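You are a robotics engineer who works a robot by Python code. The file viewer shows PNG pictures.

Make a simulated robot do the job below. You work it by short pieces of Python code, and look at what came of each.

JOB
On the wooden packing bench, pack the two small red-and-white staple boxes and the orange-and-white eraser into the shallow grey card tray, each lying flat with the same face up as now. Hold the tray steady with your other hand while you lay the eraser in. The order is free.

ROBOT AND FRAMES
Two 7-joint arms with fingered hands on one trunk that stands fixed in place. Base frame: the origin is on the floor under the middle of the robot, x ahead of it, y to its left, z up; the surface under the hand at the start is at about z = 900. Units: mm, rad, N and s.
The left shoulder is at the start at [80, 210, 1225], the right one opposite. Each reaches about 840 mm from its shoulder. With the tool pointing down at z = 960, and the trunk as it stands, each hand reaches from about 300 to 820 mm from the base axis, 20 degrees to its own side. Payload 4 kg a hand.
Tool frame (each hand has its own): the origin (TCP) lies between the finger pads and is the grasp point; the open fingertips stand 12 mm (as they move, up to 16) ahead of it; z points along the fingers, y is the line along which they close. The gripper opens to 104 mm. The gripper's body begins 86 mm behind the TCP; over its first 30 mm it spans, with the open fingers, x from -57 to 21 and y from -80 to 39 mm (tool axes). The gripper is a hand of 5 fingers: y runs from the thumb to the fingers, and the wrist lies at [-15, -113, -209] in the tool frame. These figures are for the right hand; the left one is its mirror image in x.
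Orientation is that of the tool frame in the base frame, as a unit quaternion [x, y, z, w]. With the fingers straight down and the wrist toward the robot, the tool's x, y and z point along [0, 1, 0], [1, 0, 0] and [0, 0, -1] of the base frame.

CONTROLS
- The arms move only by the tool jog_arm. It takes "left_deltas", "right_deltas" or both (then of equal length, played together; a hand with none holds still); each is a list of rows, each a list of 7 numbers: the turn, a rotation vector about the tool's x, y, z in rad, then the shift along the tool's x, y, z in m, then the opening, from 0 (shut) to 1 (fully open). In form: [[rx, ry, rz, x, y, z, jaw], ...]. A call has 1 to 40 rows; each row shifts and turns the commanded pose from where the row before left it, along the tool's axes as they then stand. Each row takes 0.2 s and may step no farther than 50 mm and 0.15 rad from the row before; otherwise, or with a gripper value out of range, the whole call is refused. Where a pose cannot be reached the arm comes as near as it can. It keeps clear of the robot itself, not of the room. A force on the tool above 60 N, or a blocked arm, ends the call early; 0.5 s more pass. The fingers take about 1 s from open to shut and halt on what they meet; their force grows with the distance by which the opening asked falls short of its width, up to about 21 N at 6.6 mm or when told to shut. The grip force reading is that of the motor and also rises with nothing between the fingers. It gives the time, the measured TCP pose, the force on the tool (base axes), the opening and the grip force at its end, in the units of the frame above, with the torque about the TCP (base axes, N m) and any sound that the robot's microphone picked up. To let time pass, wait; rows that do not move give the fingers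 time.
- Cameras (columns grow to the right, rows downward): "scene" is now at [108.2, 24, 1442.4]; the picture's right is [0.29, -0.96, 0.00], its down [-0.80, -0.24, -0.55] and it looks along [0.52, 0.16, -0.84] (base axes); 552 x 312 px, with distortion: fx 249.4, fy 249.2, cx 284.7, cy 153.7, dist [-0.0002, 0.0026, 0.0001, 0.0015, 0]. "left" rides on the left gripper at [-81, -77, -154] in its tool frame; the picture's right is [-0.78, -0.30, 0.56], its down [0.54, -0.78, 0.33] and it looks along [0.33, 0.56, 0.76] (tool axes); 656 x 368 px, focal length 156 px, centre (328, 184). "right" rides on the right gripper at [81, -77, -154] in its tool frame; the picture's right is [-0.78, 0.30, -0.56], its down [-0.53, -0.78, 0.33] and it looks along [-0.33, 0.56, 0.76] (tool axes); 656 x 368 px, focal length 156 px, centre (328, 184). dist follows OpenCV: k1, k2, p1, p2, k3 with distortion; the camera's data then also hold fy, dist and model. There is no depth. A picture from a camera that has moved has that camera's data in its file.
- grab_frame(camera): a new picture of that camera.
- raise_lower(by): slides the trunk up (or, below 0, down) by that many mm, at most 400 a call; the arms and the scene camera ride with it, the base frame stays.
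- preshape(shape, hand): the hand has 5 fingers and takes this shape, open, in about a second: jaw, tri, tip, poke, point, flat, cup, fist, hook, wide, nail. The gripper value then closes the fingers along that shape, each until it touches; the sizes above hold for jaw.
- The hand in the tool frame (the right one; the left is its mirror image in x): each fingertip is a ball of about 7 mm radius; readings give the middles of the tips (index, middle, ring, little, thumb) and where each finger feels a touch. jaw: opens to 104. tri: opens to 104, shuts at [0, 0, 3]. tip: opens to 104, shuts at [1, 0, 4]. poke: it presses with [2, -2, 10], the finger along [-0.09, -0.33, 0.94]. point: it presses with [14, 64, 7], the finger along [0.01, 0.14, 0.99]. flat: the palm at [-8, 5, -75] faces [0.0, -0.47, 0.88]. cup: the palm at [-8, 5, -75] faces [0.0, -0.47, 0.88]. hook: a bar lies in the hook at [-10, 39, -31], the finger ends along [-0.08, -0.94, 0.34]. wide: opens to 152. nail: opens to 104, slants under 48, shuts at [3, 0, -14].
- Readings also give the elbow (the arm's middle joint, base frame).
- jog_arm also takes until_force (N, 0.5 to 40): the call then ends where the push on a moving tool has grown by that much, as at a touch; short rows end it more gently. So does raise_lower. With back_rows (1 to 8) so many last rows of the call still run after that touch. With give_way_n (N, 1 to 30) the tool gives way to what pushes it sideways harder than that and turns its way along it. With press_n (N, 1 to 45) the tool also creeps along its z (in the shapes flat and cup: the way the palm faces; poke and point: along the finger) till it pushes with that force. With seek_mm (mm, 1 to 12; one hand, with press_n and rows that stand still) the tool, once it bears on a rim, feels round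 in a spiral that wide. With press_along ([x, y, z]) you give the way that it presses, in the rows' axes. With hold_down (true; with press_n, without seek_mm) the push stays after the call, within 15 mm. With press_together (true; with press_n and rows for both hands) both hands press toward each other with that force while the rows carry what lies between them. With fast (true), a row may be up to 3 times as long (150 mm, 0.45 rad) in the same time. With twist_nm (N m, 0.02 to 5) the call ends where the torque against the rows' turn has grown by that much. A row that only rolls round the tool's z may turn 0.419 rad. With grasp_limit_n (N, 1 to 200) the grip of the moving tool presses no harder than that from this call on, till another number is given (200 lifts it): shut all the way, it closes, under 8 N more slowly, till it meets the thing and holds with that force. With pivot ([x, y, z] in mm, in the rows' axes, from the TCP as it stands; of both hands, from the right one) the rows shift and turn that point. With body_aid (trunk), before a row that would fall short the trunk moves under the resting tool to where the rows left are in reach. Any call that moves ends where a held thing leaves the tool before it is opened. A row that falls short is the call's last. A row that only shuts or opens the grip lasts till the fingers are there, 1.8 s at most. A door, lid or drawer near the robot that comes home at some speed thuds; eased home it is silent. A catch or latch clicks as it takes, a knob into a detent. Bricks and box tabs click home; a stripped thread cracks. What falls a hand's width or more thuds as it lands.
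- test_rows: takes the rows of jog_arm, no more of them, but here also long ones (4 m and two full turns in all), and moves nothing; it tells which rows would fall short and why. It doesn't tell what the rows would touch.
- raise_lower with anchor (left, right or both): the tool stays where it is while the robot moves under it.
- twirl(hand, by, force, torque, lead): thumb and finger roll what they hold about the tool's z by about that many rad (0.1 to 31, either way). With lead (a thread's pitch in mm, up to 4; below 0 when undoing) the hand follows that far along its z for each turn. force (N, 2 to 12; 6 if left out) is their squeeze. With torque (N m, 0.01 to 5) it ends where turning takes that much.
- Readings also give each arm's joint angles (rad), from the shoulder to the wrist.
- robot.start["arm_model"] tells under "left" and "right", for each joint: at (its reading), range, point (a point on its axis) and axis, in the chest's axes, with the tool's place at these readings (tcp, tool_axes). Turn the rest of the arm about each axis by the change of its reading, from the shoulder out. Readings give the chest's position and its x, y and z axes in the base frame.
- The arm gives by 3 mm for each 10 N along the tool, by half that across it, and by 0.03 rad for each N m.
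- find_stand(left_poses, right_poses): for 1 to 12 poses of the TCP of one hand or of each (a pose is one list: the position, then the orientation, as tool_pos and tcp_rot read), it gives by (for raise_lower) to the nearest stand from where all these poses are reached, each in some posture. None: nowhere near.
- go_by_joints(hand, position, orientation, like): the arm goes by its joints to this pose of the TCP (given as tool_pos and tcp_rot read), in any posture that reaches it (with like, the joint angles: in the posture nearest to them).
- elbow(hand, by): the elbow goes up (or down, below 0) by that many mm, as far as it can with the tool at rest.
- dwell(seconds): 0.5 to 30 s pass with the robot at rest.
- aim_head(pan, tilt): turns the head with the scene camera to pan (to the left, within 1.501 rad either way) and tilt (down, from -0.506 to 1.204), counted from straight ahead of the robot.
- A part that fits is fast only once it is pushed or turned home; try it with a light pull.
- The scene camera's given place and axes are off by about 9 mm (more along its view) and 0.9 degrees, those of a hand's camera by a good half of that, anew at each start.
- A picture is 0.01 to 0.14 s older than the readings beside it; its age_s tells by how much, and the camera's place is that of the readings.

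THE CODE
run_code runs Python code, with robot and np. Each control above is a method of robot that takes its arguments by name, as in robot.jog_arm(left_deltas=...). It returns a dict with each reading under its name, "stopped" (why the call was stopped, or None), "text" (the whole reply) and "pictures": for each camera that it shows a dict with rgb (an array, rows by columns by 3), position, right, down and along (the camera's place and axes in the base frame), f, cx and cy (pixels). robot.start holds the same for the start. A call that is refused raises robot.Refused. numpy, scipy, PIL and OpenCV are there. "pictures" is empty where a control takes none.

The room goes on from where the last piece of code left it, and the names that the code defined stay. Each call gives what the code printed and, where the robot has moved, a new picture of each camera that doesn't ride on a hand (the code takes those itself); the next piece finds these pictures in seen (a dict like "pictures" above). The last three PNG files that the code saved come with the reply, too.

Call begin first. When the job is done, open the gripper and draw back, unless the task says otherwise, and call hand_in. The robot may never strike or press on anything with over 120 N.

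Request:
begin()

```text
The code runs in /workdir/runs/start0.
time_s: 0.0
left_tool_pos: [529.0, 267.3, 1177.1]
left_tcp_rot: [0.707, 0.707, -0.001, 0.0]
left_force: [0.3, 0.1, 0.6]
left_moment: [0.0, -0.01, 0.03]
left_gripper_width: 103.8
left_finger_force: 0.1
left_shape: jaw
left_fingertips: [[-6.3, 57.7, 3.4], [10.4, 59.6, 4.3], [28.1, 60.1, -0.1], [42.8, 56.7, -18.7], [-0.9, -59.3, 1.9]]
left_joint angles: [0.77, 1.395, -0.703, 1.656, 0.963, -1.894, 0.468]
left_elbow: [281.7, 425.7, 1154.8]
right_tool_pos: [517.4, -113.5, 1177.6]
right_tcp_rot: [0.707, 0.708, -0.002, 0.0]
right_force: [0.4, 0.2, -0.5]
right_moment: [0.02, 0.02, -0.02]
right_gripper_width: 103.6
right_finger_force: 0.0
right_shape: jaw
right_fingertips: [[6.3, 57.8, 2.8], [-11.4, 59.5, 4.0], [-28.2, 58.8, 0.0], [-42.9, 57.4, -17.7], [-0.3, -58.4, 1.7]]
right_joint angles: [-0.691, 1.307, 0.541, 1.686, -0.827, -2.016, -0.367]
right_elbow: [292.8, -18.2, 1130.5]
trunk travel left (down, up): [-600.0, 240.0]
chest position: [4.4, 1.1, 1224.9]
chest axes: [[1.0, 0.0, -0.0029], [0.0, 1.0, -0.0012], [0.0029, 0.0012, 1.0]]
head pan, tilt: [0.293, 0.99]
at 0 s; pictures: scene
```

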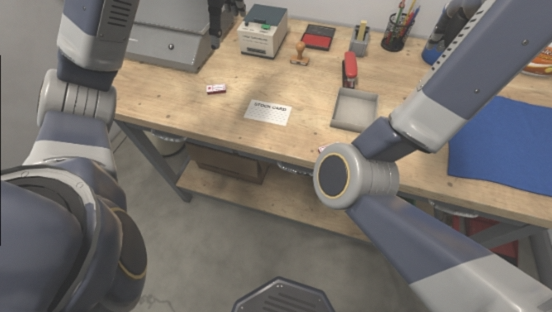

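```python
from PIL import Image
import cv2, json
print(robot.start.keys())
print(json.dumps(robot.start['arm_model'],default=str))
def save(p,name,s=2):
    im=Image.fromarray(np.asarray(p['rgb']).astype(np.uint8))
    im=im.resize((im.width*s,im.height*s),Image.LANCZOS); im.save(name)
P={}
for c in ['scene','left','right']:
    r=robot.grab_frame(camera=c)
    P[c]=r['pictures'][c]
    print(c,{k:v for k,v in P[c].items() if k!='rgb'})
    save(P[c],c+'.png',3 if c=='scene' else 2)
```

```text
dict_keys(['stopped', 'text', 'time_s', 'left_tool_pos', 'left_tcp_rot', 'left_force', 'left_moment', 'left_gripper_width', 'left_finger_force', 'left_shape', 'left_fingertips', 'left_joint angles', 'left_elbow', 'right_tool_pos', 'right_tcp_rot', 'right_force', 'right_moment', 'right_gripper_width', 'right_finger_force', 'right_shape', 'right_fingertips', 'right_joint angles', 'right_elbow', 'trunk travel left (down, up)', 'chest position', 'chest axes', 'head pan, tilt', 'pictures', 'arm_model'])
{"left": {"at": [0.77004, 1.39452, -0.70319, 1.65544, 0.9636, -1.89316, 0.46757], "range": [[-1.8675, 1.8675], [-1.15192, 2.16421], [-2.56563, 2.56563], [0.03491, 2.56563], [-2.86234, 2.86234], [-2.00713, 2.00713], [-3.00197, 3.00197]], "point": [[76.3, 208.5, 70.6], [76.5, 208.6, 0.6], [140.1, 270.3, -15.0], [277.8, 421.7, -66.2], [309.0, 367.5, 9.3], [407.4, 280.1, 165.1], [449.8, 280.1, 109.4]], "axis": [[-0.0029, -0.0012, 1.0], [0.6962, -0.7179, 0.0012], [-0.7073, -0.6856, 0.1725], [0.4515, -0.6258, -0.6361], [-0.4822, 0.4287, -0.764], [-0.359, -0.8922, -0.274], [-0.6053, -0.001, 0.796]], "slides": [false, false, false, false, false, false, false], "tcp": [521.8, 265.3, -43.6], "tool_axes": [[0.0002, 1.0, 0.0014], [1.0, -0.0002, 0.0043], [0.0043, 0.0014, -1.0]]}, "right": {"at": [-0.69167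, 1.30655, 0.54192, 1.68599, -0.82659, -2.01551, -0.36669], "range": [[-1.8675, 1.8675], [-1.15192, 2.16421], [-2.56563, 2.56563], [0.03491, 2.56563], [-2.86234, 2.86234], [-2.00713, 2.00713], [-3.00197, 3.00197]], "point": [[76.3, -211.5, 70.1], [76.5, -211.4, 0.1], [143.4, -156.0, -23.2], [289.7, -21.5, -94.0], [313.2, -64.3, -9.0], [396.8, -130.5, 164.9], [439.2, -130.5, 109.2]], "axis": [[0.0029, 0.0012, -1.0], [0.6379, -0.7701, 0.0009], [0.7441, 0.616, -0.2584], [0.4442, -0.7452, -0.4975], [0.4101, -0.3245, 0.8523], [-0.2851, -0.9333, -0.2182], [0.6056, 0.001, -0.7958]], "slides": [false, false, false, false, false, false, false], "tcp": [511.3, -115.3, -43.7], "tool_axes": [[-0.0002, 1.0, 0.0012], [1.0, 0.0002, 0.0048], [0.0048, 0.0012, -1.0]]}}
scene {'position': array([ 108.2,   24. , 1442.4]), 'right': array([ 2.888e-01, -9.574e-01,  3.000e-04]), 'down': array([-0.8015, -0.242 , -0.5468]), 'along': array([ 0.5236,  0.1577, -0.8373]), 'f': 249.4, 'cx': 284.7, 'cy': 153.7, 'fy': 249.2, 'dist': array([-0.0002,  0.0026,  0.0001,  0.0015,  0.    ]), 'model': 'radial', 'age_s': 0.121}
left {'position': array([ 451.2,  187. , 1332.8]), 'right': array([-0.2963, -0.7768, -0.5557]), 'down': array([-0.7767,  0.5346, -0.3331]), 'along': array([ 0.5559,  0.333 , -0.7618]), 'f': 156.3, 'cx': 328.0, 'cy': 184.0, 'age_s': 0.113}
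right {'position': array([ 441.1,  -30.7, 1332.8]), 'right': array([ 0.2966, -0.7768,  0.5555]), 'down': array([-0.7776, -0.5341, -0.3318]), 'along': array([ 0.5545, -0.3335, -0.7625]), 'f': 156.3, 'cx': 328.0, 'cy': 184.0, 'age_s': 0.127}
at 0 s; pictures: scene.png, left.png, right.png
```

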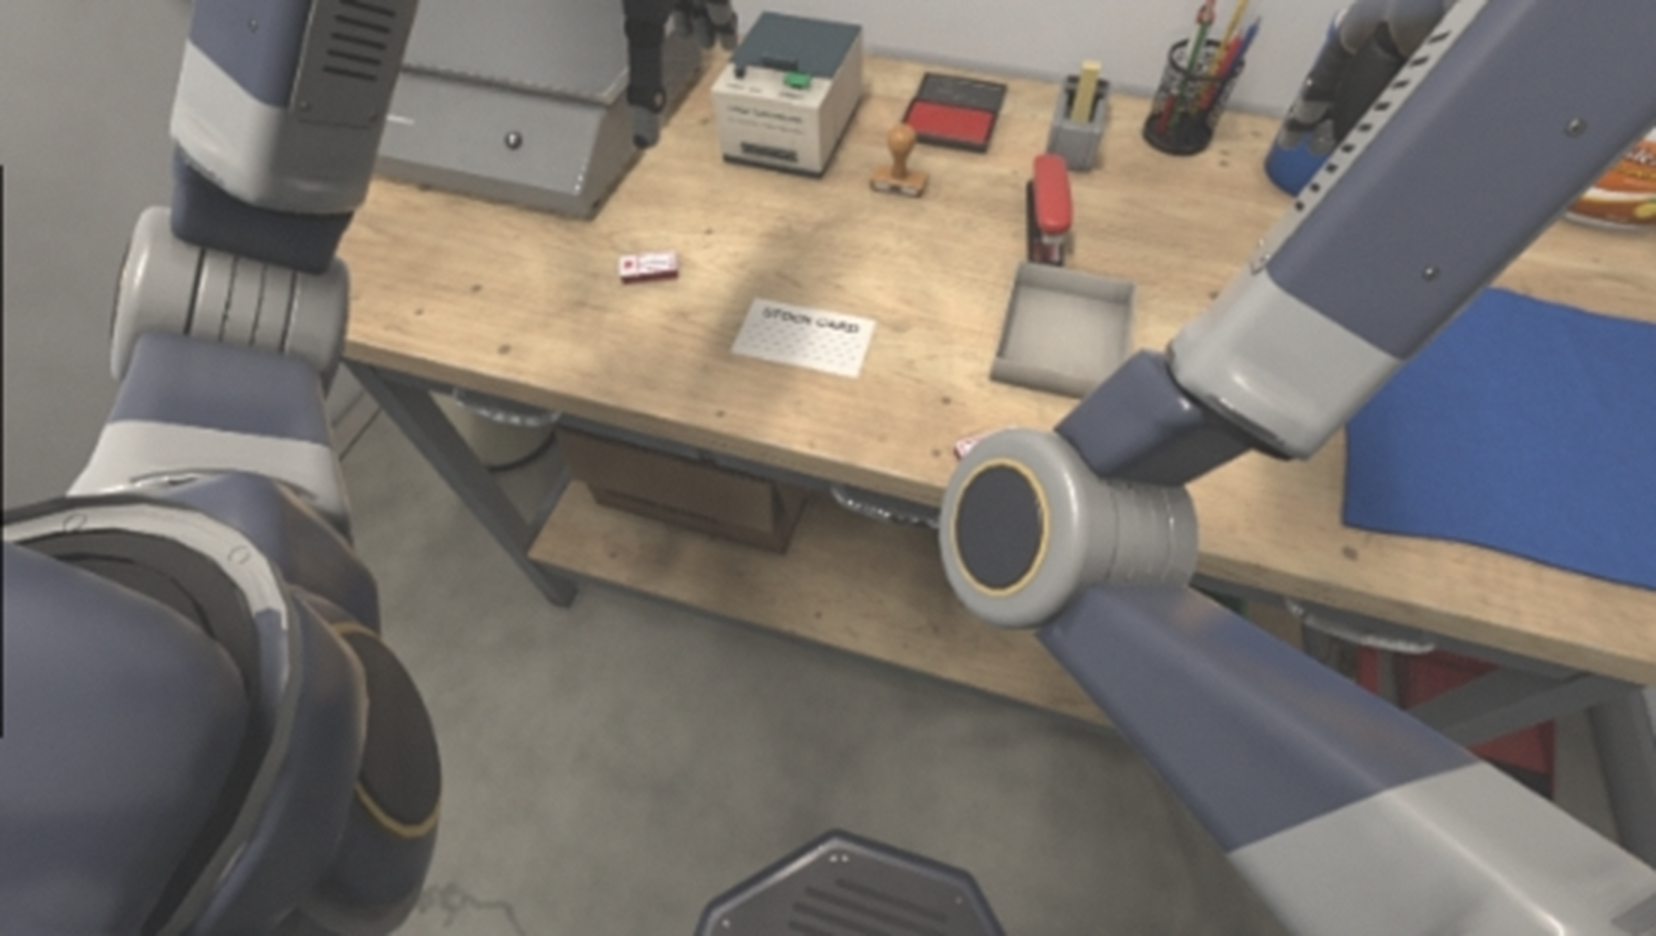

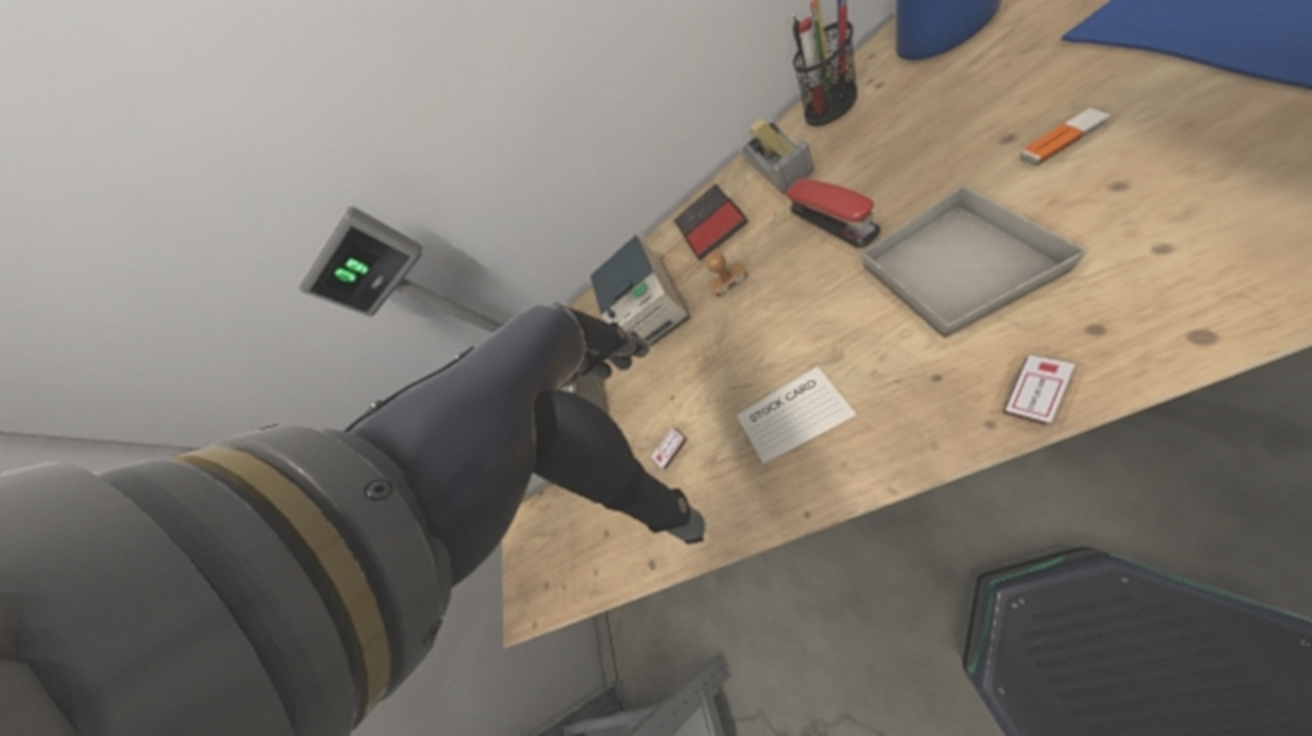

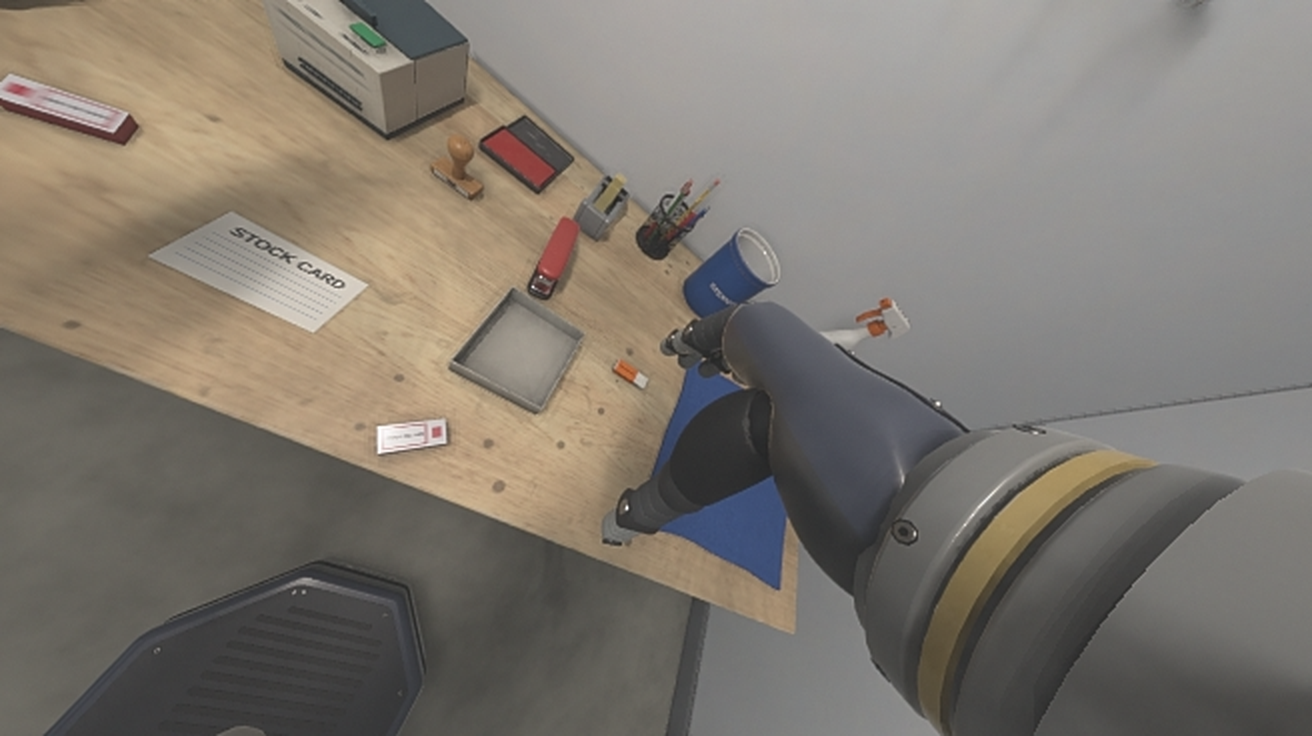

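```python
from scipy.spatial.transform import Rotation as Rot
np.set_printoptions(precision=1,suppress=True,linewidth=160)
def proj(p,X):
    X=np.asarray(X,float); d=X-np.asarray(p['position'])
    x=d@np.asarray(p['right']); y=d@np.asarray(p['down']); z=d@np.asarray(p['along'])
    x=x/z; y=y/z
    if 'dist' in p:
        k1,k2,p1,p2,k3=p['dist']; r2=x*x+y*y; k=1+k1*r2+k2*r2**2+k3*r2**3
        x,y=x*k+2*p1*x*y+p2*(r2+2*x*x), y*k+p1*(r2+2*y*y)+2*p2*x*y
    return np.stack([p['cx']+p['f']*x,p['cy']+p.get('fy',p['f'])*y],-1)
def ray(p,u,v):
    x=(u-p['cx'])/p['f']; y=(v-p['cy'])/p.get('fy',p['f'])
    if 'dist' in p:
        x,y=cv2.undistortPoints(np.array([[[x,y]]],float),np.eye(3),np.array(p['dist'],float))[0,0]
    d=x*np.asarray(p['right'])+y*np.asarray(p['down'])+np.asarray(p['along'])
    return d/np.linalg.norm(d)
def bp(p,u,v,z):
    d=ray(p,u,v); o=np.asarray(p['position']); return o+d*(z-o[2])/d[2]
def tri(obs):
    A=np.zeros((3,3));b=np.zeros(3)
    for p,u,v in obs:
        d=ray(p,u,v); M=np.eye(3)-np.outer(d,d); A+=M; b+=M@np.asarray(p['position'])
    X=np.linalg.solve(A,b)
    return X,[np.round(proj(p,X)-[u,v],1) for p,u,v in obs]
def ortho(p,xr,yr,z,s=2,grid=50):
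    # top view: up = +x, left = +y
    xs=np.arange(xr[1],xr[0],-1/s); ys=np.arange(yr[1],yr[0],-1/s)
    Y,X=np.meshgrid(ys,xs); W=np.stack([X,Y,np.full_like(X,z)],-1)
    uv=proj(p,W).astype(np.float32)
    im=cv2.remap(np.asarray(p['rgb']).astype(np.uint8),uv[...,0],uv[...,1],cv2.INTER_CUBIC)
    im=np.ascontiguousarray(im)
    if grid:
        ov=im.copy()
        for x in range(int(np.ceil(xr[0]/grid))*grid,int(xr[1])+1,grid):
            r=int(round((xr[1]-x)*s)); cv2.line(ov,(0,r),(im.shape[1],r),(0,255,255),1); cv2.putText(im,str(x),(2,r-2),0,0.4,(0,0,255),1)
        for y in range(int(np.ceil(yr[0]/grid))*grid,int(yr[1])+1,grid):
            c=int(round((yr[1]-y)*s)); cv2.line(ov,(c,0),(c,im.shape[0]),(0,255,255),1); cv2.putText(im,str(y),(c+2,12),0,0.4,(0,0,255),1)
        im=cv2.addWeighted(im,0.75,ov,0.25,0)
    return im
def sv(im,name): Image.fromarray(im).save(name)
for c in P: sv(ortho(P[c],(350,750),(-250,450),900),'o_'+c+'.png')
```

```text
at 0 s; pictures: o_scene.png, o_left.png, o_right.png
```

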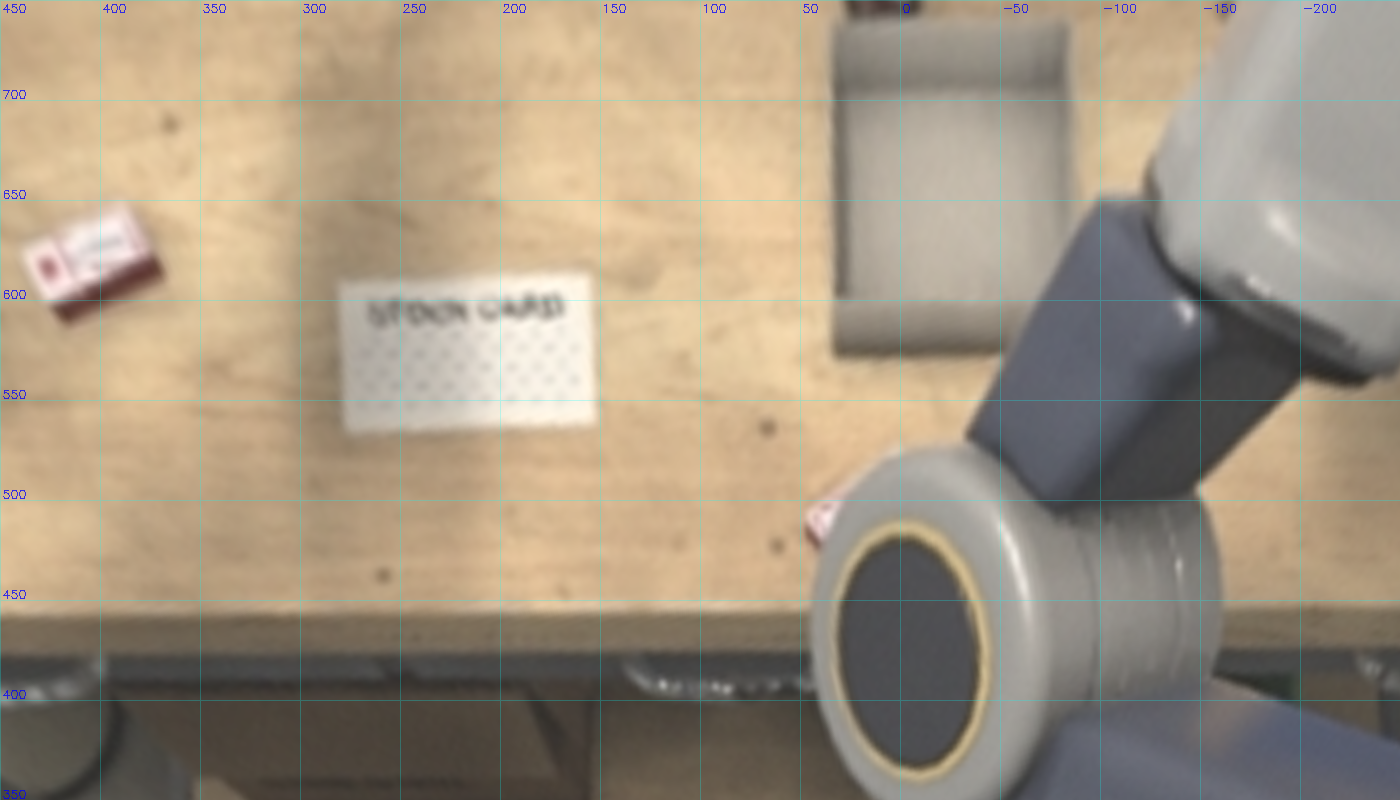

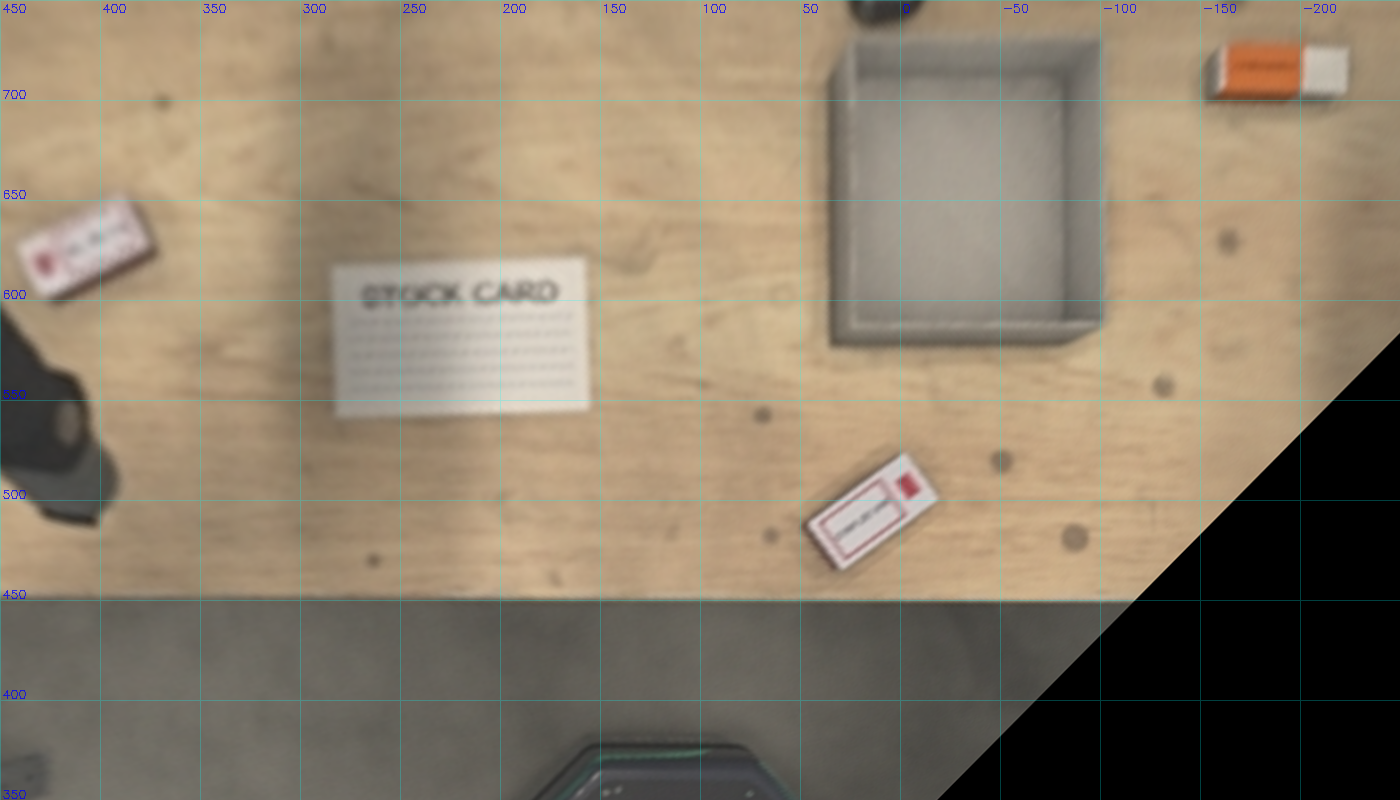

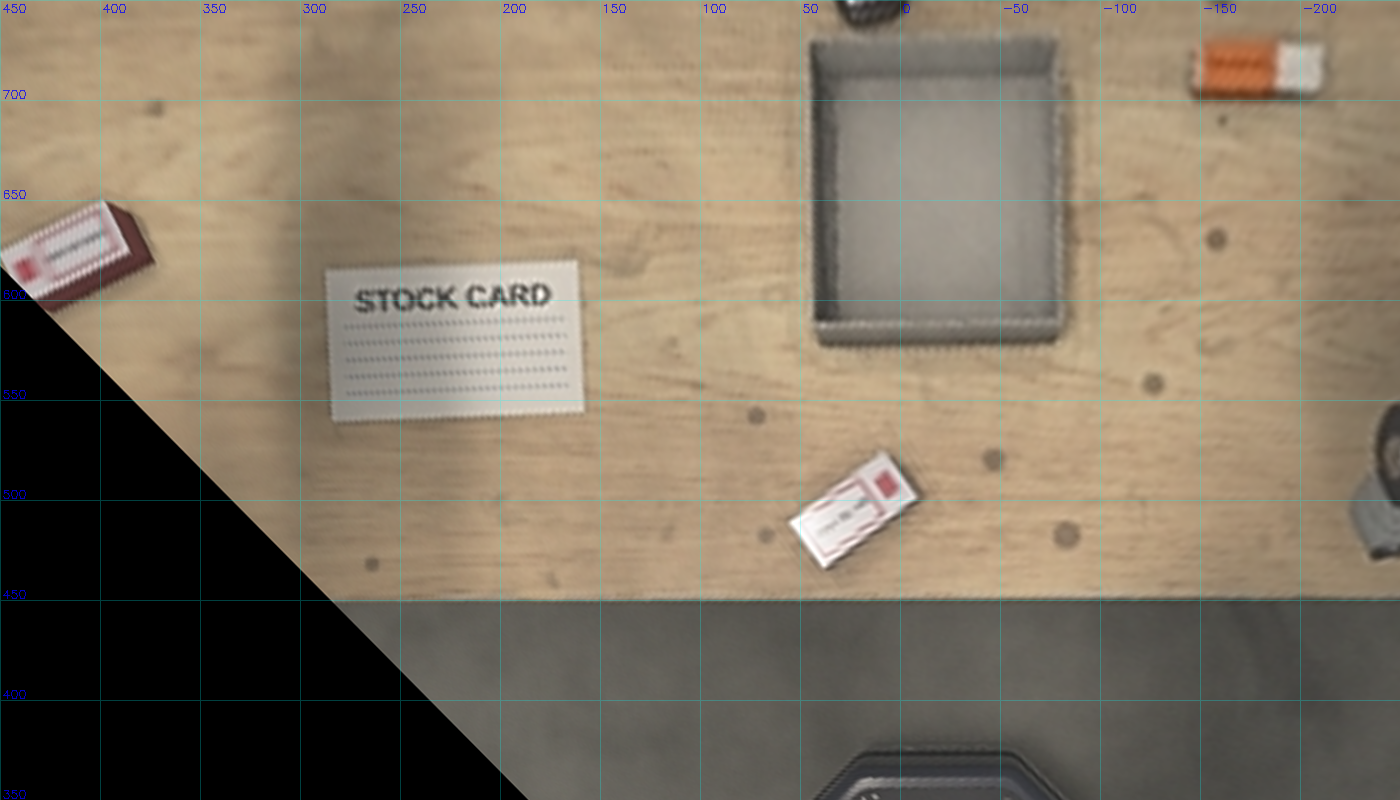

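```python
S=dict(robot.start)
def upd(r):
    global S
    for k,v in r.items():
        if k not in('pictures',): S[k]=v
    return r
def pose(h): return np.array(S[h+'_tool_pos'],float), Rot.from_quat(S[h+'_tcp_rot'])
R0=Rot.from_matrix(np.array([[0,1,0],[1,0,0],[0,0,-1]],float).T)
def RY(yaw,tx=0,ty=0): return Rot.from_euler('z',yaw,degrees=True)*R0*Rot.from_euler('xy',[tx,ty],degrees=True)
def rows_to(p0,r0,p1,r1,jaw,step=30,astep=0.12,n=None):
    rv=(r0.inv()*r1).as_rotvec(); d=np.asarray(p1,float)-p0
    if n is None: n=max(1,int(np.ceil(max(np.linalg.norm(d)/step,np.linalg.norm(rv)/astep))))
    rows=[]; r=r0
    for i in range(n):
        t=r.inv().apply(d/n)/1000
        rows.append([*map(float,rv/n),*map(float,t),float(jaw)]); r=r*Rot.from_rotvec(rv/n)
    return rows
def show(h):
    p,r=pose(h); e=(r*R0.inv()).as_euler('ZYX',degrees=True)
    print(h,'pos',p,'ypr',e,'F',S[h+'_force'],'w',S[h+'_gripper_width'],'ff',S[h+'_finger_force'],'q',S[h+'_joint angles'],'elb',S[h+'_elbow'],'stop',S['stopped'])
def grab(c): return robot.grab_frame(camera=c)['pictures'][c]
r=upd(robot.preshape(shape='tip',hand='right')); print(r['text'])
r=upd(robot.preshape(shape='nail',hand='left')); print(r['text'])
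save(grab('left'),'left.png'); save(grab('right'),'right.png')
```

```text
time_s: 0.9
left_tool_pos: [528.6, 266.9, 1177.2]
left_tcp_rot: [0.707, 0.707, -0.001, 0.0]
left_force: [0.6, -0.3, -0.3]
left_moment: [-0.03, 0.02, 0.02]
left_gripper_width: 103.8
left_finger_force: 0.1
left_shape: jaw
left_fingertips: [[-6.3, 57.7, 3.4], [10.4, 59.6, 4.3], [28.1, 60.1, -0.1], [42.8, 56.7, -18.7], [-0.9, -59.3, 1.9]]
left_joint angles: [0.77, 1.395, -0.702, 1.656, 0.965, -1.894, 0.469]
left_elbow: [281.7, 425.7, 1154.8]
right_tool_pos: [517.5, -113.9, 1177.6]
right_tcp_rot: [0.707, 0.708, -0.002, 0.0]
right_force: [-0.4, 0.2, -0.8]
right_moment: [-0.01, -0.03, 0.02]
right_gripper_width: 103.1
right_finger_force: 0.0
right_shape: tip
right_fingertips: [[1.0, 58.7, 3.1], [-9.6, -2.5, -42.8], [-24.2, -8.7, -50.2], [-36.0, -8.6, -54.9], [-0.3, -58.4, 1.7]]
right_joint angles: [-0.691, 1.307, 0.541, 1.684, -0.827, -2.016, -0.367]
right_elbow: [292.8, -18.2, 1130.5]
trunk travel left (down, up): [-600.0, 240.0]
chest position: [4.4, 1.1, 1224.9]
chest axes: [[1.0, 0.0, -0.0028], [0.0, 1.0, -0.0012], [0.0028, 0.0012, 1.0]]
head pan, tilt: [0.293, 0.99]
time_s: 1.8
left_tool_pos: [528.6, 266.9, 1177.2]
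left_tcp_rot: [0.707, 0.707, -0.001, 0.0]
left_force: [0.1, 0.2, -0.4]
left_moment: [0.01, 0.02, 0.03]
left_gripper_width: 103.3
left_finger_force: 0.0
left_shape: nail
left_fingertips: [[-1.4, 57.8, 2.8], [8.1, -3.1, -43.1], [25.4, -8.2, -49.6], [35.6, -8.4, -54.7], [-0.9, -59.3, 1.9]]
left_joint angles: [0.77, 1.395, -0.703, 1.656, 0.965, -1.895, 0.469]
left_elbow: [281.7, 425.7, 1154.8]
right_tool_pos: [517.6, -113.9, 1177.5]
right_tcp_rot: [0.707, 0.708, -0.002, 0.0]
right_force: [1.2, -0.3, 0.1]
right_moment: [0.01, 0.0, -0.03]
right_gripper_width: 103.9
right_finger_force: 0.1
right_shape: tip
right_fingertips: [[-0.5, 58.2, 2.4], [-8.9, -2.5, -47.2], [-24.7, -7.3, -55.0], [-36.5, -8.5, -62.1], [-0.5, -60.1, 2.1]]
right_joint angles: [-0.691, 1.307, 0.541, 1.684, -0.827, -2.016, -0.367]
right_elbow: [292.8, -18.2, 1130.5]
trunk travel left (down, up): [-600.0, 240.0]
chest position: [4.3, 1.1, 1224.9]
chest axes: [[1.0, 0.0, -0.0028], [0.0, 1.0, -0.0012], [0.0028, 0.0012, 1.0]]
head pan, tilt: [0.293, 0.99]
at 2 s; pictures: scene, left.png, right.png
```

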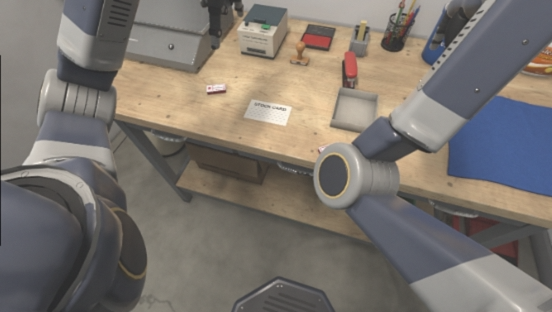

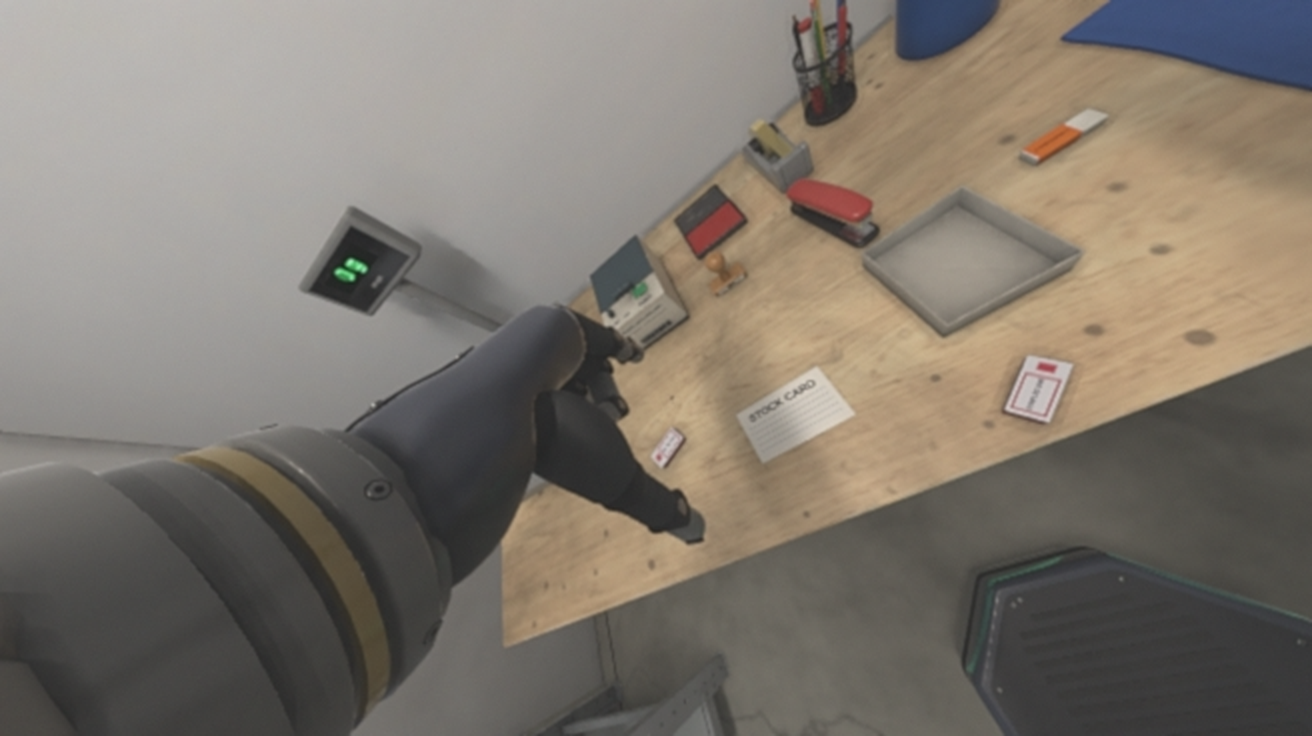

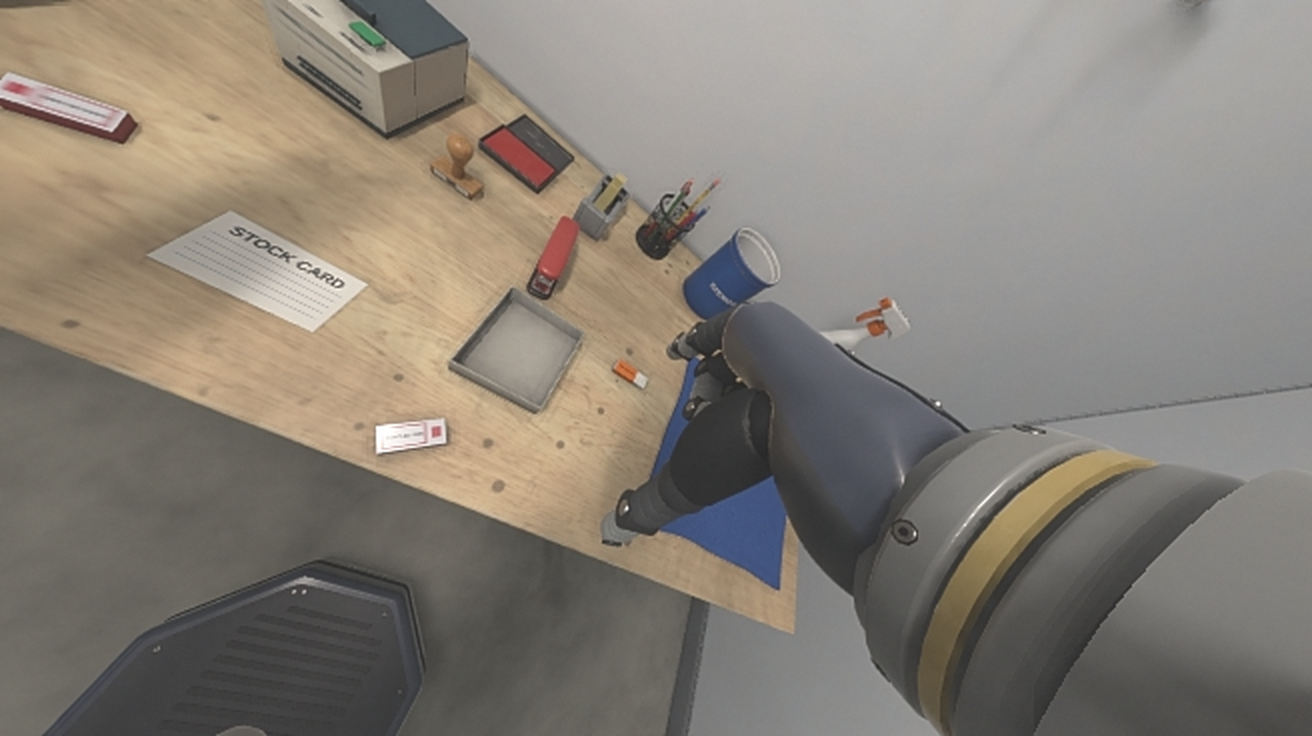

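```python
from scipy.optimize import least_squares
AM=robot.start['arm_model']
def fk(h,q,chest=None):
    m=AM[h]; R=np.eye(3); t=np.zeros(3); pts=[]
    for i in range(7):
        a=np.array(m['axis'][i]); a/=np.linalg.norm(a); p=np.array(m['point'][i])
        pts.append(R@p+t)
        Ri=Rot.from_rotvec(a*(q[i]-m['at'][i])).as_matrix()
        t=R@(p-Ri@p)+t; R=R@Ri
    c=np.array(S['chest position']) if chest is None else np.array(chest); C=np.array(S['chest axes']).T
    return C@(R@np.array(m['tcp'])+t)+c, Rot.from_matrix(C@R@np.array(m['tool_axes']).T), [C@p+c for p in pts]
def ik(h,p,r,q0=None,chest=None,w=0.02):
    q0=np.array(S[h+'_joint angles']) if q0 is None else np.array(q0)
    lo,hi=np.array(AM[h]['range']).T
    def f(q):
        a,b,_=fk(h,q,chest); return np.r_[(a-p)/10,(b.inv()*r).as_rotvec()*30,w*(q-q0)]
    s=least_squares(f,np.clip(q0,lo+1e-3,hi-1e-3),bounds=(lo,hi))
    a,b,pts=fk(h,s.x,chest)
    return s.x,np.linalg.norm(a-p),(b.inv()*r).magnitude(),pts
for h,p,r in [('right',(712,-178,910),RY(0)),('right',(712,-178,1000),RY(0)),('right',(675,-25,910),RY(0)),('right',(675,-25,910),RY(45)),('right',(640,-25,910),RY(90)),('right',(492,20,910),RY(35)),('right',(492,20,1000),RY(35)),('left',(620,405,910),RY(25)),('left',(620,405,910),RY(-65)),('left',(620,0,910),RY(-90)),('left',(620,0,910),RY(0)),('left',(610,40,920),RY(-90,20)),('left',(610,40,920),RY(-90,-20))]:
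    q,e,ea,pts=ik(h,np.array(p,float),r)
    print(h,p,(r*R0.inv()).as_euler('ZYX',degrees=True),np.round(q,2).tolist(),round(e,1),round(ea,3),'elb',pts[3],'wr',pts[5])
```

```text
right (712, -178, 910) [0. 0. 0.] [-0.34, 1.05, 0.79, 0.86, -0.51, -1.08, -0.26] 0.0 0.0 elb [ 314.4 -112.3 1063.1] wr [ 598.5 -192.9 1119.2]
right (712, -178, 1000) [0. 0. 0.] [-0.35, 1.19, 0.76, 0.93, -0.57, -1.27, -0.27] 0.0 0.0 elb [ 332.8 -104.8 1099.6] wr [ 598.5 -192.9 1209.2]
right (675, -25, 910) [0. 0. 0.] [-0.64, 1.0, 0.7, 0.91, -0.65, -1.1, 0.1] 0.0 0.0 elb [ 269.3  -54.9 1049.9] wr [ 561.5  -39.9 1119.1]
right (675, -25, 910) [45.  0.  0.] [-0.46, 1.11, 0.84, 0.75, -0.23, -1.24, -0.93] 0.0 0.0 elb [ 309.4  -79.8 1079.9] wr [ 605.3 -115.8 1119.2]
right (640, -25, 910) [90.  0.  0.] [-0.24, 1.31, 0.94, 0.28, -0.25, -1.49, -1.62] 0.0 0.0 elb [ 355.  -126.2 1135. ] wr [ 655.  -138.4 1119.2]
right (492, 20, 910) [35.  0.  0.] [-1.01, 0.58, 0.78, 1.66, -0.15, -1.47, -0.45] 0.0 0.0 elb [149.4 -74.  966. ] wr [ 407.6  -57.3 1119.2]
right (492, 20, 1000) [35.  0.  0.] [-0.98, 0.82, 0.75, 1.72, -0.3, -1.71, -0.52] 0.0 0.0 elb [ 185.1  -29.1 1009. ] wr [ 407.6  -57.3 1209.2]
left (620, 405, 910) [25.  0.  0.] [0.87, 0.95, -0.99, 1.21, 0.46, -1.21, 0.52] 0.0 0.0 elb [ 222.   401.5 1041.5] wr [ 510.8  370.7 1119.2]
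left (620, 405, 910) [-65.   0.   0.] [0.55, 1.37, -0.52, 0.04, 1.16, -1.5, -1.74] 0.0 0.0 elb [ 322.9  371.1 1149.5] wr [ 585.6  514.2 1119.2]
left (620, 0, 910) [-90.   0.   0.] [-0.02, 1.19, -0.67, 0.49, 1.23, -1.39, -1.31] 0.0 0.0 elb [ 353.5  217.2 1098.7] wr [ 634.9  113.5 1119.2]
left (620, 0, 910) [0. 0. 0.] [0.1, 1.03, -1.12, 1.16, 0.39, -1.3, 0.92] 0.0 0.0 elb [ 331.2  253.  1064.3] wr [ 506.5   15.1 1119.2]
left (610, 40, 920) [-90.  20.   0.] [-0.02, 1.26, -0.87, 0.57, 1.09, -1.51, -1.12] 0.0 0.0 elb [ 362.7  218.  1120.9] wr [ 625.    75.2 1155.4]
left (610, 40, 920) [-90. -20.   0.] [0.16, 1.05, -0.49, 0.58, 1.41, -1.48, -1.52] 0.0 0.0 elb [ 327.5  257.9 1060.1] wr [ 624.9  218.2 1077.7]
at 2 s; pictures: none, as the robot has not moved
```

```python
JAW={'left':1.0,'right':1.0}
def move(h,p,r=None,jaw=None,step=30,astep=0.12,n=None,still=0,quiet=False,**kw):
    p0,r0=pose(h)
    if r is None: r=r0
    if jaw is None: jaw=JAW[h]
    JAW[h]=jaw
    rows=rows_to(p0,r0,np.array(p,float),r,jaw,step,astep,n)+[[0,0,0,0,0,0,float(jaw)]]*still
    res=upd(robot.jog_arm(**{h+'_deltas':rows},**kw))
    if not quiet: show(h)
    return res
def test(h,p,r,jaw=None):
    p0,r0=pose(h)
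    return robot.test_rows(**{h+'_deltas':rows_to(p0,r0,np.array(p,float),r,JAW[h] if jaw is None else jaw)})['text']
VIEWS=[]
def look(c,name=None,s=2):
    p=dict(grab(c)); p['cam']=c
    if c!='scene': p['tool']=pose(c)
    VIEWS.append(p)
    if name: save(p,name,s)
    return p
for c in ['left','right']: look(c)
print(test('right',(690,-178,1060),RY(0)))
res=move('right',(690,-178,1060),RY(0),jaw=0.42,step=25)
print(res['text'])
p=look('right','right.png')
sv(ortho(p,(550,950),(-400,200),900),'o_right.png')
```

```text
every row is in reach
right fingertips at the last pose, as now bent (base frame): [[748.0, -178.0, 1060.0], [687.0, -187.0, 1108.0], [683.0, -203.0, 1116.0], [681.0, -214.0, 1122.0], [630.0, -178.0, 1059.0]]
right pos [ 687.4 -177.7 1060.2] ypr [0.2 0.  0. ] F [0.5, 0.5, 0.5] w 42.2 ff 0.0 q [-0.422, 1.281, 0.826, 1.084, -0.667, -1.421, -0.349] elb [331.9, -79.8, 1127.1] stop None
time_s: 4.8
left_tool_pos: [528.6, 266.9, 1177.2]
left_tcp_rot: [0.707, 0.707, -0.001, 0.0]
left_force: [-0.4, 0.9, 0.6]
left_moment: [0.04, -0.02, -0.01]
left_gripper_width: 103.9
left_finger_force: 0.0
left_shape: nail
left_fingertips: [[-0.1, 57.6, 2.0], [8.5, -3.0, -47.9], [25.2, -6.7, -55.3], [36.0, -7.9, -62.3], [-0.2, -60.5, 2.1]]
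left_joint angles: [0.771, 1.391, -0.703, 1.66, 0.963, -1.894, 0.469]
left_elbow: [281.7, 426.2, 1155.6]
right_tool_pos: [687.4, -177.7, 1060.2]
right_tcp_rot: [0.706, 0.708, 0.0, 0.0]
right_force: [0.5, 0.5, 0.5]
right_moment: [-0.01, -0.02, -0.02]
right_gripper_width: 42.2
right_finger_force: 0.0
right_shape: tip
right_fingertips: [[0.4, 29.0, 4.6], [-8.9, -2.5, -47.2], [-24.7, -7.3, -55.0], [-36.4, -8.1, -61.6], [-0.2, -30.3, 2.6]]
right_joint angles: [-0.422, 1.281, 0.826, 1.084, -0.667, -1.421, -0.349]
right_elbow: [331.9, -79.8, 1127.1]
right joints allow a turn about the tool's z of: [1.396, -1.222]
trunk travel left (down, up): [-600.0, 240.0]
chest position: [4.3, 2.5, 1225.1]
chest axes: [[1.0, 0.0, -0.0032], [0.0, 1.0, -0.0009], [0.0032, 0.0009, 1.0]]
head pan, tilt: [0.293, 0.99]
at 5 s; pictures: scene, right.png, o_right.png
```

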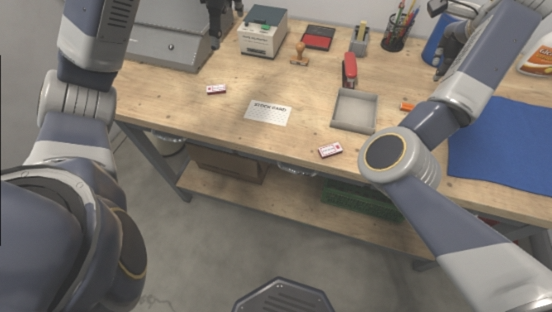

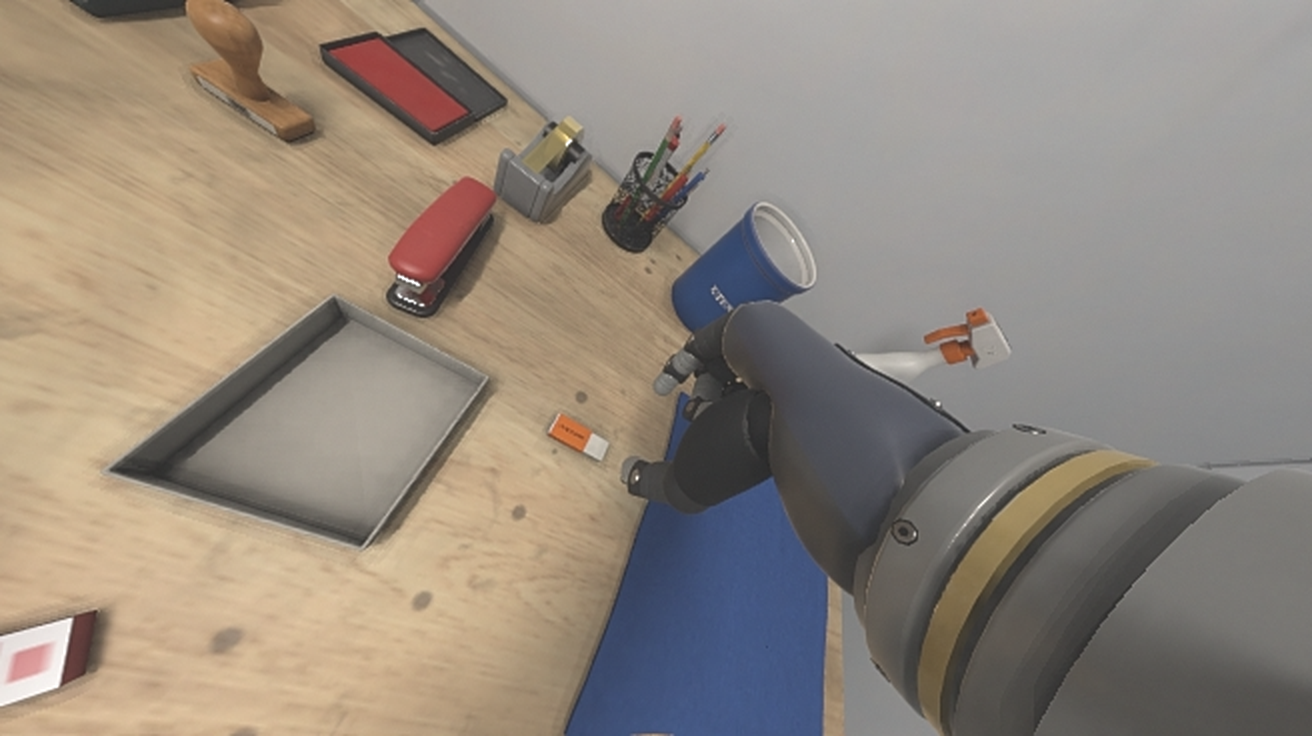

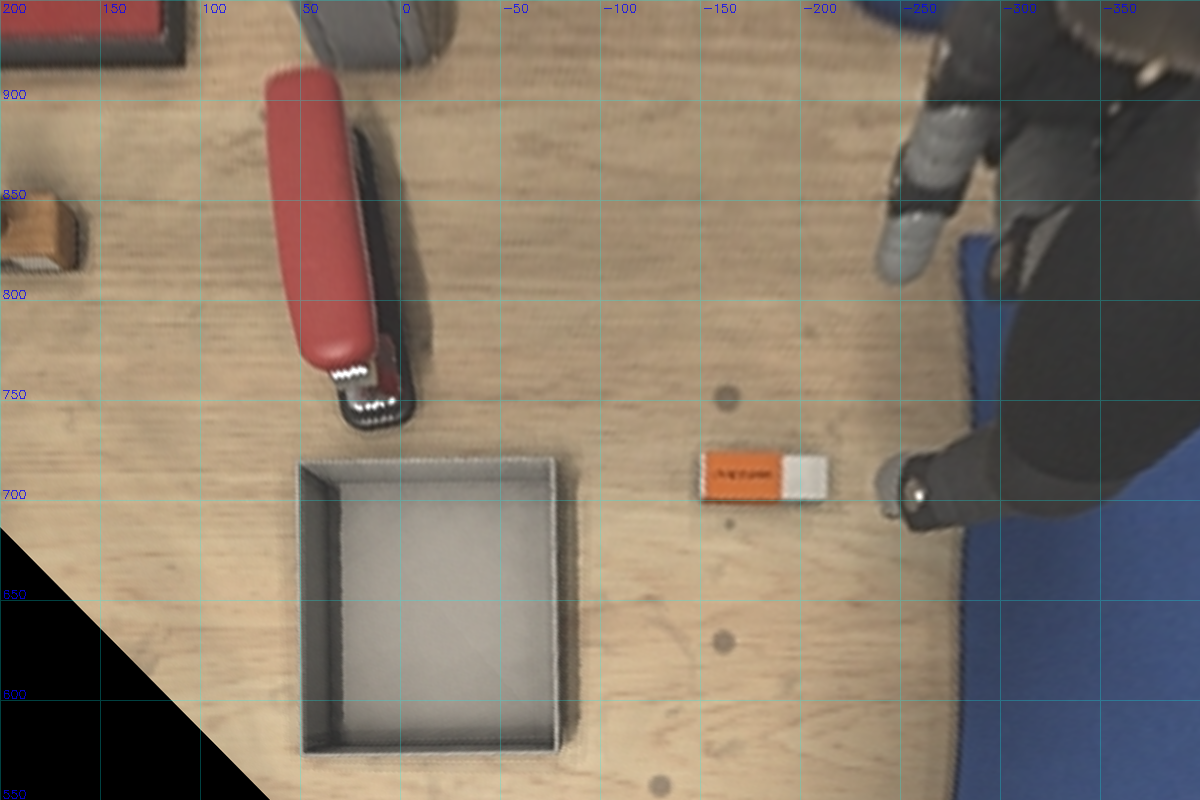

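```python
print('scale corner',bp(P['scene'],197,73,900),bp(P['scene'],128,60,900),'printer',bp(P['scene'],241,54,900),bp(P['scene'],274,59,900))
for p_,y in [((700,-178,985),0),((660,-110,1000),45),((600,-130,1010),-25),((520,-60,1030),30),((640,-220,1040),20)]:
    move('right',p_,RY(y),step=25,still=1); look('right')
for p_,y in [((580,380,1060),10),((600,400,1000),25),((600,270,1020),-30),((600,130,1020),-75)]:
    print(test('left',p_,RY(y)).split('\n')[0])
    move('left',p_,RY(y),jaw=0.42,step=25,still=1); look('left')
print(len(VIEWS))
save(VIEWS[-3],'a.png'); save(VIEWS[-1],'b.png'); save(VIEWS[3],'c.png')
```

```text
scale corner [668.3 495.2 900. ] [660.8 755.6 900. ] printer [804.3 394.7 900. ] [811.1 274.7 900. ]
right pos [ 702.4 -177.7  985.2] ypr [0.1 0.  0. ] F [-0.3, 0.4, -0.6] w 42.2 ff 0.2 q [-0.403, 1.159, 0.852, 1.007, -0.6, -1.255, -0.328] elb [322.6, -90.1, 1093.3] stop None
right pos [ 661.5 -110.3 1000.9] ypr [45.  -0.3 -0.2] F [-0.4, 0.5, -0.2] w 42.2 ff 0.0 q [-0.386, 1.196, 0.857, 1.005, -0.251, -1.578, -1.037] elb [329.5, -92.5, 1099.9] stop None
right pos [ 600.4 -129.7 1011.8] ypr [-25.3   0.    0. ] F [0.3, -0.3, 0.3] w 42.2 ff 0.1 q [-0.787, 1.025, 0.84, 1.449, -0.946, -1.461, 0.176] elb [246.6, -21.7, 1058.2] stop None
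right pos [ 517.5  -60.6 1031.5] ypr [30.3 -0.1 -0.1] F [0.1, -0.1, 0.1] w 42.5 ff 0.0 q [-0.855, 0.976, 0.876, 1.754, -0.407, -1.806, -0.733] elb [228.5, -20.0, 1045.9] stop None
right pos [ 641.7 -216.2 1035.8] ypr [20.   0.5  0.2] F [0.0, -0.2, -0.2] w 42.5 ff 0.1 q [-0.335, 1.19, 0.873, 1.255, -0.403, -1.63, -0.826] elb [334.4, -107.6, 1100.6] stop None
every row is in reach
left pos [ 579.4  377.5 1060. ] ypr [ 9.8 -0.1 -0.2] F [-0.2, -0.7, -0.4] w 43.2 ff 0.0 q [0.942, 1.164, -0.862, 1.478, 0.775, -1.546, 0.309] elb [229.3, 436.3, 1094.7] stop None
every row is in reach
left pos [598.1 400.9 998.5] ypr [25.1 -0.2  0.1] F [0.3, 0.1, 0.4] w 43.2 ff 0.1 q [0.904, 1.061, -0.923, 1.396, 0.538, -1.463, 0.529] elb [225.8, 421.0, 1069.8] stop None
every row is in reach
left pos [ 602.5  270.1 1020.9] ypr [-30.    0.3   0. ] F [0.0, 0.6, -0.7] w 43.2 ff 0.1 q [0.792, 1.138, -0.899, 1.328, 1.098, -1.414, -0.272] elb [255.0, 410.2, 1089.7] stop None
every row is in reach
left pos [ 598.3  130.7 1020.9] ypr [-74.8  -0.    0.1] F [0.1, 1.2, -0.3] w 43.2 ff 0.1 q [0.459, 1.234, -0.88, 1.042, 1.41, -1.532, -0.887] elb [324.1, 345.9, 1115.8] stop None
12
at 23 s; pictures: scene, a.png, b.png, c.png
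```

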